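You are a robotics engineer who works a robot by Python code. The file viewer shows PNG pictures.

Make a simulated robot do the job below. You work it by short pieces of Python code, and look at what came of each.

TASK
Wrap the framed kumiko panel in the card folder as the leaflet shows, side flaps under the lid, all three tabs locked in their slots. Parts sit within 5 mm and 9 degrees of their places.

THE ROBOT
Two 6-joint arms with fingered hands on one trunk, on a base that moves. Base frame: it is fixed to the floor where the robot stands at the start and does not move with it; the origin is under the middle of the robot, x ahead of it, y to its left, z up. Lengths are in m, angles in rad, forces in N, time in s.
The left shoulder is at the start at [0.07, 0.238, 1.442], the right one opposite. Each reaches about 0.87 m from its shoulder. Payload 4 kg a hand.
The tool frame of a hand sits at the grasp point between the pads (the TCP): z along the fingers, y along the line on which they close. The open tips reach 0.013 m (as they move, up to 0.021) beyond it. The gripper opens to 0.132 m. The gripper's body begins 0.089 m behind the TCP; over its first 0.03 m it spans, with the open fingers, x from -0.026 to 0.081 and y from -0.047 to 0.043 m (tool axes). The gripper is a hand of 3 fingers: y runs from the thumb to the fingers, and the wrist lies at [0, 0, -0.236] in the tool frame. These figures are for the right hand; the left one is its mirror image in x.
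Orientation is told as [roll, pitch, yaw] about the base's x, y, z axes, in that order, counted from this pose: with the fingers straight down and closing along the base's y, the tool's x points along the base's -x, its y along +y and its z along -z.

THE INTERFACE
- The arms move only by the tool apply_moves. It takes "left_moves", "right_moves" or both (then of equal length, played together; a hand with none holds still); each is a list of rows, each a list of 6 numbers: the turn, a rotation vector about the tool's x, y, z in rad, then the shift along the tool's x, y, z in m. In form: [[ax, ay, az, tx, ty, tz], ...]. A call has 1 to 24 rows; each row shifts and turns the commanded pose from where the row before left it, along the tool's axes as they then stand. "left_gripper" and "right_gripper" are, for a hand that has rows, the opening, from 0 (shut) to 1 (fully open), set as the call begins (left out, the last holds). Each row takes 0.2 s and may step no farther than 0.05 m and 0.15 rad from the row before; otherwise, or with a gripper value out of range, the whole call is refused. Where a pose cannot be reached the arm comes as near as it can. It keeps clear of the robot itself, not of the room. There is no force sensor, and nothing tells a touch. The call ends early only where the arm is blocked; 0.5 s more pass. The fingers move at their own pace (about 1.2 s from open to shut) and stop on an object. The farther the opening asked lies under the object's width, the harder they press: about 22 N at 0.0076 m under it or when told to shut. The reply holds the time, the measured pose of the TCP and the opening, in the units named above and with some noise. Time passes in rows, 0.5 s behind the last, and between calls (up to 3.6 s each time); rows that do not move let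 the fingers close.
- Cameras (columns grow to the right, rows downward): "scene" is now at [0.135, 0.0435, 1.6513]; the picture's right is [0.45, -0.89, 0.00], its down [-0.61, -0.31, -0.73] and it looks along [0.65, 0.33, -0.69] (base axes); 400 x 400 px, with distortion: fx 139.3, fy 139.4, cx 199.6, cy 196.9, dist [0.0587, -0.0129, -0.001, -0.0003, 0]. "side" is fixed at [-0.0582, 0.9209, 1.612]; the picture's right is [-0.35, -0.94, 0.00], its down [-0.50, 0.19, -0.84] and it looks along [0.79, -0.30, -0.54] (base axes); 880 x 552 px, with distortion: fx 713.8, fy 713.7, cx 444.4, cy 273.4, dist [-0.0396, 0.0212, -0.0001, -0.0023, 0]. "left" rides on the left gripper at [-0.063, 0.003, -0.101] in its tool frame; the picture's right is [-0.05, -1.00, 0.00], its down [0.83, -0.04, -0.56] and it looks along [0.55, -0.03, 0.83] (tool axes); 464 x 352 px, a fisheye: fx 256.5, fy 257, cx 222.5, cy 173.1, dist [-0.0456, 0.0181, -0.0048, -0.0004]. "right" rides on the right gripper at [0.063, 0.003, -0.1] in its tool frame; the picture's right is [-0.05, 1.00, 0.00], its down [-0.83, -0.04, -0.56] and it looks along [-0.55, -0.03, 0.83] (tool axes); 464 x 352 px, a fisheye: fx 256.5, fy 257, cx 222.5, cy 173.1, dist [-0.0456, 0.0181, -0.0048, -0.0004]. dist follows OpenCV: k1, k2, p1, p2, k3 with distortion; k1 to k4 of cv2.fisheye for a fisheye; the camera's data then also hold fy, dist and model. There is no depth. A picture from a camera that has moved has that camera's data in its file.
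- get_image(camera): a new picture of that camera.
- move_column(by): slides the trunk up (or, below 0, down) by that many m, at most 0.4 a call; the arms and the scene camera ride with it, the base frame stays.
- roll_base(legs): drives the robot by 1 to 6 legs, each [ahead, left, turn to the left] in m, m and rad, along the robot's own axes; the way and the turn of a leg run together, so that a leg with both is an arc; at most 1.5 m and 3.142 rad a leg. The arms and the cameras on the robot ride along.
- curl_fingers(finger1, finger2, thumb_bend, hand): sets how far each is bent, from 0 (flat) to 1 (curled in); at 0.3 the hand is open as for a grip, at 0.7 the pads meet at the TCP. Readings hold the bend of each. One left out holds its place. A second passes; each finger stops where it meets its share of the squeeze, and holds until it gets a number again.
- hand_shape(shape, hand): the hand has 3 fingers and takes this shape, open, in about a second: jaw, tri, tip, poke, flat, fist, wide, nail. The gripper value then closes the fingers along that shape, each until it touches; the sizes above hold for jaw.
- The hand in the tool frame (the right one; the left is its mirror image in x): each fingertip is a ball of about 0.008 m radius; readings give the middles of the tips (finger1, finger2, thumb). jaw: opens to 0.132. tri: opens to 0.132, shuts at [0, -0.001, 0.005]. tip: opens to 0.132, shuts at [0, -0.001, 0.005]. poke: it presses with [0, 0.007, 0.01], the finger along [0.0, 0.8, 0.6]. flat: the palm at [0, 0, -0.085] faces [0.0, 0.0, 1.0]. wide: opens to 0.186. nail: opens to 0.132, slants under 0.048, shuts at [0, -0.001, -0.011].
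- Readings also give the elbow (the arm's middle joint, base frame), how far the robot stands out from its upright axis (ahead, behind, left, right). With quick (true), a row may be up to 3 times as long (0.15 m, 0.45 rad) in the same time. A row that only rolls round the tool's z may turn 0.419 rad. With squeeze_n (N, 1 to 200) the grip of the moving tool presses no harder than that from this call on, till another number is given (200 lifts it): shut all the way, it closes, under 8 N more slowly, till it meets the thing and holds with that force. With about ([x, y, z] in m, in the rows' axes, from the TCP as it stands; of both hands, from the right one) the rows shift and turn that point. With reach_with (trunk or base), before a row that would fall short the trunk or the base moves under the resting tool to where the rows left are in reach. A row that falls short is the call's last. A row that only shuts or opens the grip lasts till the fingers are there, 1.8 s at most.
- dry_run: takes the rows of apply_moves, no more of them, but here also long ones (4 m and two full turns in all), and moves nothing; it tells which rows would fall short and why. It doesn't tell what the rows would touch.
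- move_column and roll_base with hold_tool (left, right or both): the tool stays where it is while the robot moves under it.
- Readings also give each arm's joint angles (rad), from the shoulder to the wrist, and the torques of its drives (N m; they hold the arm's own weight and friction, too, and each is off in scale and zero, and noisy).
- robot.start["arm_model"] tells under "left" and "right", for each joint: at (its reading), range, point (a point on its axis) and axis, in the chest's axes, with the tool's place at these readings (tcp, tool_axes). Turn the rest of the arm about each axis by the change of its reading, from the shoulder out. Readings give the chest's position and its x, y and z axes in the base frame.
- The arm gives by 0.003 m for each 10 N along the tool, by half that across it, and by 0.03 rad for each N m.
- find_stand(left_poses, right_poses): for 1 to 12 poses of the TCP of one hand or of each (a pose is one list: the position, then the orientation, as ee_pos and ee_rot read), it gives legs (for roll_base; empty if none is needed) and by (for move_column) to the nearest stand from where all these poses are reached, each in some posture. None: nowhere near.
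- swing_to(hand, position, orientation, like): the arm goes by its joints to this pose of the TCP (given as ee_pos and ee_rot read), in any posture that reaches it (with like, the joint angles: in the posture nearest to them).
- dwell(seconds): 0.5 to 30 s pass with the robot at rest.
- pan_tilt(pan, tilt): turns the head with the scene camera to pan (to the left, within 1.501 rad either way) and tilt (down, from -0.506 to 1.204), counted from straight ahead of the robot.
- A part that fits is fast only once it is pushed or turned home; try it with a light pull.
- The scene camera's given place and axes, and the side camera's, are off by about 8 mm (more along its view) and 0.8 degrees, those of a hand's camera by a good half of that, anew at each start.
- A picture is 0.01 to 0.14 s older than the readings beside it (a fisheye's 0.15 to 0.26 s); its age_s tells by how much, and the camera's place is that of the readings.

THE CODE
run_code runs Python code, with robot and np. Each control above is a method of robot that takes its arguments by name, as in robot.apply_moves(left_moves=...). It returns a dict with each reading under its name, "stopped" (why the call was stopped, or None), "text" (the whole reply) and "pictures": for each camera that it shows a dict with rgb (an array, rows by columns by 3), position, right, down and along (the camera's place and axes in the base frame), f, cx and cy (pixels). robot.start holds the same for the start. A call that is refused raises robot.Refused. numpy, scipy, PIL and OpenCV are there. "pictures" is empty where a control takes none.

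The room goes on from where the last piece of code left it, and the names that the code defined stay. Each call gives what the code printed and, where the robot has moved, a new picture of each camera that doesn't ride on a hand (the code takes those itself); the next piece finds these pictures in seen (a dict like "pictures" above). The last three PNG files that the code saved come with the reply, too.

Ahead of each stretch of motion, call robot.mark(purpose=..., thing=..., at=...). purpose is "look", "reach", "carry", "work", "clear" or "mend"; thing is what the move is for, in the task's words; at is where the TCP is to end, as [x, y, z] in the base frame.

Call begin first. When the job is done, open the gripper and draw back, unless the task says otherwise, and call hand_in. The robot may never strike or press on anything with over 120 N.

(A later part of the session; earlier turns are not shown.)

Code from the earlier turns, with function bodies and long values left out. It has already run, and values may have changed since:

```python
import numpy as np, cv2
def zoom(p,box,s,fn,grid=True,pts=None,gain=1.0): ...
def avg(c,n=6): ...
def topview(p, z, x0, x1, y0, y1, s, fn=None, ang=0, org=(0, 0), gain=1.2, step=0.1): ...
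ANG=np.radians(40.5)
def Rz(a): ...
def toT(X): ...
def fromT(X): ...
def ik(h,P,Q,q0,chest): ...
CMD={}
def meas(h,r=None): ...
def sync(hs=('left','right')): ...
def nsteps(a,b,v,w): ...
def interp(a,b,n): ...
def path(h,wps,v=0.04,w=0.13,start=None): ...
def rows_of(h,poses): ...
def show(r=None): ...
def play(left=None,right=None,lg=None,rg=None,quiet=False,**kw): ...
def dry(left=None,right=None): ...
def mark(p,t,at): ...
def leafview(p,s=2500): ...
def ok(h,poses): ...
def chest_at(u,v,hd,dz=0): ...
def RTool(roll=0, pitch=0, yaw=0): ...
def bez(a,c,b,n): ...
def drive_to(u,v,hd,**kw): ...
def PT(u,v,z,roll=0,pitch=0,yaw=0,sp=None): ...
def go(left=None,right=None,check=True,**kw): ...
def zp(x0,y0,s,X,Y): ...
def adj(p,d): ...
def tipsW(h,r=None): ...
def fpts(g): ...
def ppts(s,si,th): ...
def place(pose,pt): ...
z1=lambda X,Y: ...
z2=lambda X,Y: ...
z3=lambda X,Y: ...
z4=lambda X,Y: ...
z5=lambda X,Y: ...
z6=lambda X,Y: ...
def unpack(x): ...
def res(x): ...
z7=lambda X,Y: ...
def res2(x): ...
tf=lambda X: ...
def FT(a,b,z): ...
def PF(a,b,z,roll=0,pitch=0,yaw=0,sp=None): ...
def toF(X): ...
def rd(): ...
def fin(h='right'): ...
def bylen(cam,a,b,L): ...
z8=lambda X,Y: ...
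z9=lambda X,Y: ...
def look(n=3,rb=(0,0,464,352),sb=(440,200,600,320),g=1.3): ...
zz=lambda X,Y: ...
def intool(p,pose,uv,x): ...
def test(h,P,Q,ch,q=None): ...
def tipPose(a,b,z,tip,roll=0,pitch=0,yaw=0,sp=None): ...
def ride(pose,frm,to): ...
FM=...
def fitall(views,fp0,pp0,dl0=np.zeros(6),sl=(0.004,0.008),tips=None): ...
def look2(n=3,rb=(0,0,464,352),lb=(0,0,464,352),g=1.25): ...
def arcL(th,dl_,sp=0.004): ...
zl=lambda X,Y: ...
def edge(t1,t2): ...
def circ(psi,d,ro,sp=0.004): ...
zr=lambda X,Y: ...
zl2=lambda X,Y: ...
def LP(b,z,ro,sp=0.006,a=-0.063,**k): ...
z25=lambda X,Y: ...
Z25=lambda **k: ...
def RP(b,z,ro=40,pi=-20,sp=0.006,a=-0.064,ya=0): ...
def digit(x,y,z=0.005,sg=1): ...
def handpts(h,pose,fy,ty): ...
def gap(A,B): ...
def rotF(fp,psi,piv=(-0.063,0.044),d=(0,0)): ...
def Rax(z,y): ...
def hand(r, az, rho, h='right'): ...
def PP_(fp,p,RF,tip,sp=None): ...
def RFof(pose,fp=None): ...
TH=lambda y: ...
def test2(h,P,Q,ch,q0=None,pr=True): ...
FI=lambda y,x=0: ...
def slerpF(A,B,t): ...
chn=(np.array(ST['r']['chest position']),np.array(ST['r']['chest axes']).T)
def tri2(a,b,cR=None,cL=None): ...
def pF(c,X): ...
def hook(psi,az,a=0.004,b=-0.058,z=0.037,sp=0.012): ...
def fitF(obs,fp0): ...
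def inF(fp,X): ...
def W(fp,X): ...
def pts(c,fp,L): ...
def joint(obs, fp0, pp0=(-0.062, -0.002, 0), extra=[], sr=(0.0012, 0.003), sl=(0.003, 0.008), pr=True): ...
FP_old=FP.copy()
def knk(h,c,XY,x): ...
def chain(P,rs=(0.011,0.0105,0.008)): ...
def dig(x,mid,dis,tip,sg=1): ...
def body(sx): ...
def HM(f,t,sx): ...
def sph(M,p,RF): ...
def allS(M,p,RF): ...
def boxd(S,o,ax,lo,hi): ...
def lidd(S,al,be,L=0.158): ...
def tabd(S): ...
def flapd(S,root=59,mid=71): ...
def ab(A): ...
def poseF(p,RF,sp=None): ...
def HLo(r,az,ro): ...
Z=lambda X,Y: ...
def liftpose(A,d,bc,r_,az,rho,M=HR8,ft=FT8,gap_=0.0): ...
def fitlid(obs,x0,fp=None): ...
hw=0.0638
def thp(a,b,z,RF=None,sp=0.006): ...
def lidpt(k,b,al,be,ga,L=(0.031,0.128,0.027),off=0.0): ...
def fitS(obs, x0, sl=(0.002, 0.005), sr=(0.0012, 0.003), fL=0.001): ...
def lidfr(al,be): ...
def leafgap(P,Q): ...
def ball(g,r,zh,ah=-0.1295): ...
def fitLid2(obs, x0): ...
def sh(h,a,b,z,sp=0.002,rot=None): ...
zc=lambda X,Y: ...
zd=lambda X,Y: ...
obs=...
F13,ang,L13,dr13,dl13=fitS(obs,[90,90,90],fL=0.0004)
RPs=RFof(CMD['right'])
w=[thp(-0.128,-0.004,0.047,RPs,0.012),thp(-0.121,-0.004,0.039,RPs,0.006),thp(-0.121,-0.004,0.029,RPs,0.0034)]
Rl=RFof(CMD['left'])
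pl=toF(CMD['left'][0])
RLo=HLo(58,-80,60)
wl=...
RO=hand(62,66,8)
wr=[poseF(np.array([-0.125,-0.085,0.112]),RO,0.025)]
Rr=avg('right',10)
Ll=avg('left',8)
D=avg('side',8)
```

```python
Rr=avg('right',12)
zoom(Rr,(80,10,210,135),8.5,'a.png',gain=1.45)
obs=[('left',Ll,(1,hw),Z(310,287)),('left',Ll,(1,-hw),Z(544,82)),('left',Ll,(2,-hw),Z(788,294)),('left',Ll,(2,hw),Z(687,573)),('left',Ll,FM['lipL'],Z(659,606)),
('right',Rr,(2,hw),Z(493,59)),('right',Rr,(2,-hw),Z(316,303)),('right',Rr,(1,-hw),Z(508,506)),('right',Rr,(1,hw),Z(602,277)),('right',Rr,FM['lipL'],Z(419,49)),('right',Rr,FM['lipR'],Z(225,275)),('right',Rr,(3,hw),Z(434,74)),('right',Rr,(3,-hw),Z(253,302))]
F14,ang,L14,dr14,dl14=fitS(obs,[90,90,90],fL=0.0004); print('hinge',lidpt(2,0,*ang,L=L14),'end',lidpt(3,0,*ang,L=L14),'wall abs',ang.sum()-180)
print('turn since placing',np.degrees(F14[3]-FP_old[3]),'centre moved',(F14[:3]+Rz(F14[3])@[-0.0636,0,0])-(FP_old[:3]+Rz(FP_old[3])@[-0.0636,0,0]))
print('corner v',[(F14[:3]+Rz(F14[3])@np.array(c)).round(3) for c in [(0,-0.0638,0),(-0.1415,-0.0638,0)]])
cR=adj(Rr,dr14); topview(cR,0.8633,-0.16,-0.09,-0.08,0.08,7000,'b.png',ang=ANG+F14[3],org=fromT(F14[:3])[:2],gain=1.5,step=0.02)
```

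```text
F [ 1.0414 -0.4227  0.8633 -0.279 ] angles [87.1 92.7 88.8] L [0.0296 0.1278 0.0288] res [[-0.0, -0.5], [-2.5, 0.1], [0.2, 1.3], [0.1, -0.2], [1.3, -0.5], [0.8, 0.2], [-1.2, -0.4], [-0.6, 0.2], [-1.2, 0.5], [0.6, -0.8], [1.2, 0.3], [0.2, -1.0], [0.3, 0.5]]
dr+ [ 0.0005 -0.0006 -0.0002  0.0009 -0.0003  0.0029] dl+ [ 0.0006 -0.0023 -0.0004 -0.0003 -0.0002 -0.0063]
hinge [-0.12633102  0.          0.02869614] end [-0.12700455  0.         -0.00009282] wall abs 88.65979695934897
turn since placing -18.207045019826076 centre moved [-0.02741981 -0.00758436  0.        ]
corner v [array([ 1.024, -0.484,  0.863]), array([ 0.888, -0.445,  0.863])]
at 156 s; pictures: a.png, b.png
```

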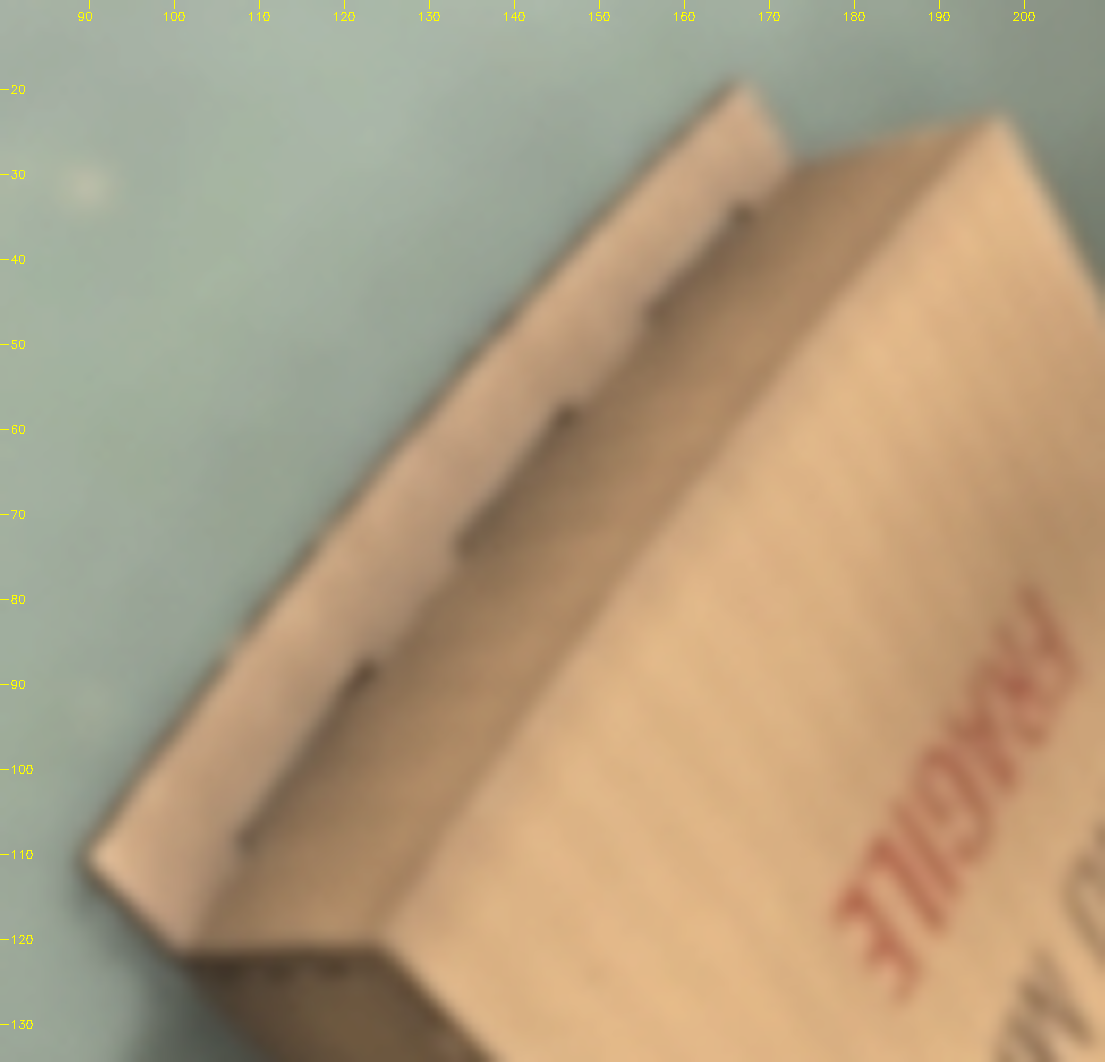

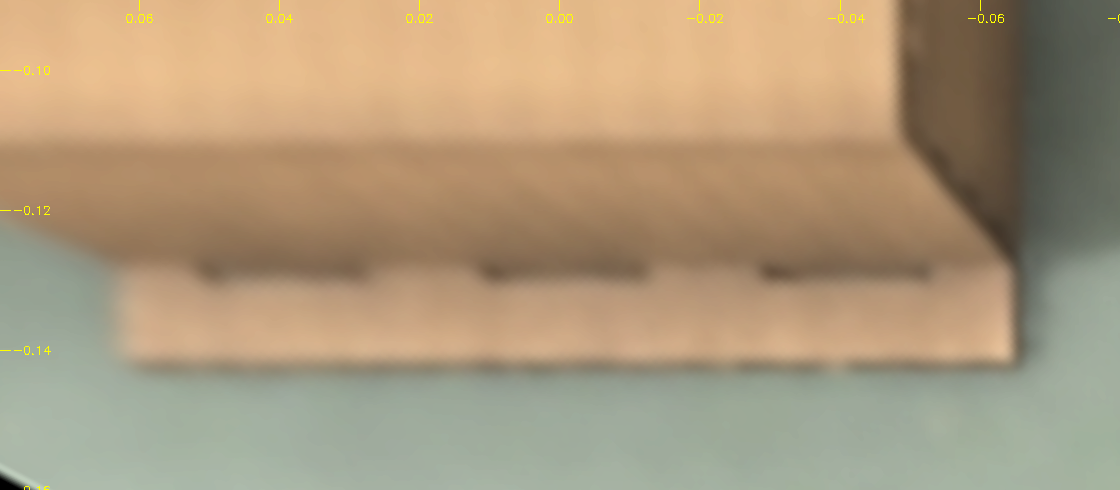

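```python
FP=F14.copy()
wl=[poseF(np.array([-0.085,0.105,0.165]),HLo(50,-78,50),0.03)]
print(leafgap(*wl[0][:2]))
wr=[poseF(np.array([-0.135,-0.105,0.175]),RO,0.025)]
mark('clear','card folder',wl[0][0])
go(left=wl,right=wr,lg=1.0,rg=1.0); Rr,Ll=look2()
```

```text
leaf 0.060 elbow [0.76 0.01 1.02] j [ 0.02  0.11  0.    2.16 -2.23  1.67 -1.71]
left T [ 0.9896 -0.3     1.0285] err mm [ 1.  -1.6  0.2] rot err [ 0.001 -0.    -0.   ] w 0.1318 q [ 0.02  0.09  0.    2.17 -2.25  1.68 -1.72] elbow [0.75 0.01 1.02]
right T [ 0.8826 -0.4897  1.0388] err mm [-0.1 -3.3  0.5] rot err [-0.001 -0.004 -0.   ] w 0.132 q [-0.1   0.54  0.    2.1   1.48 -1.29 -0.84] elbow [ 0.45 -0.58  1.06]
t 156.8 stopped None
at 157 s; pictures: scene, side, a.png, b.png
```

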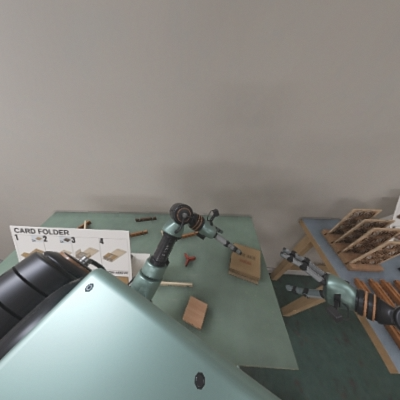

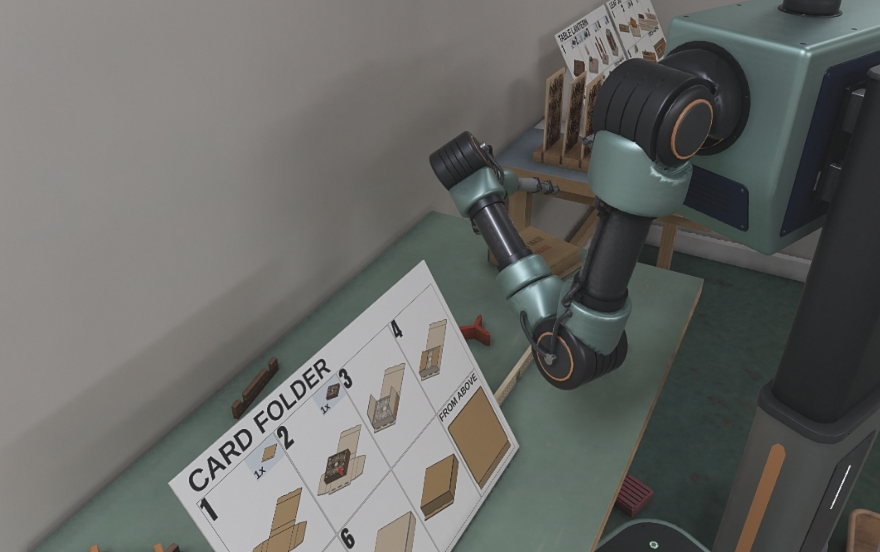

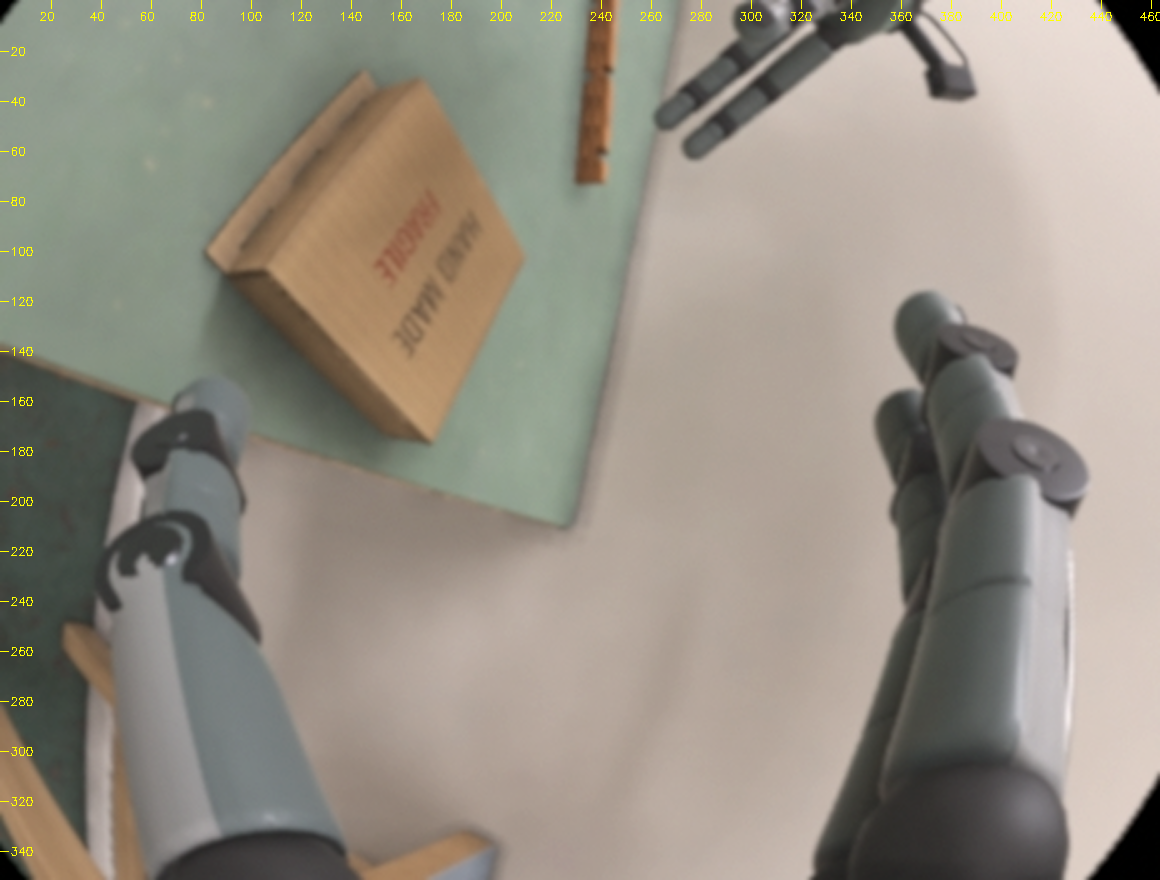

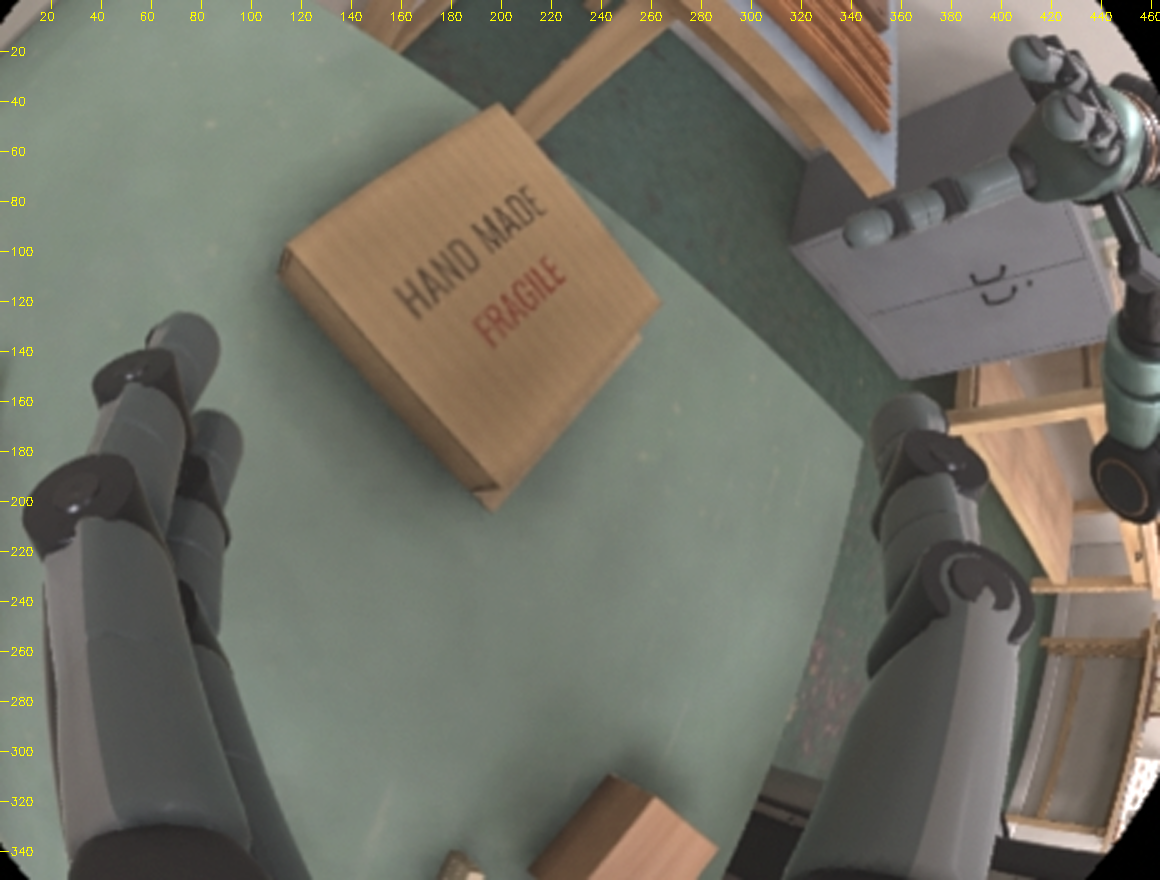

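Request:
hand_in()

```text
Handed in.
```

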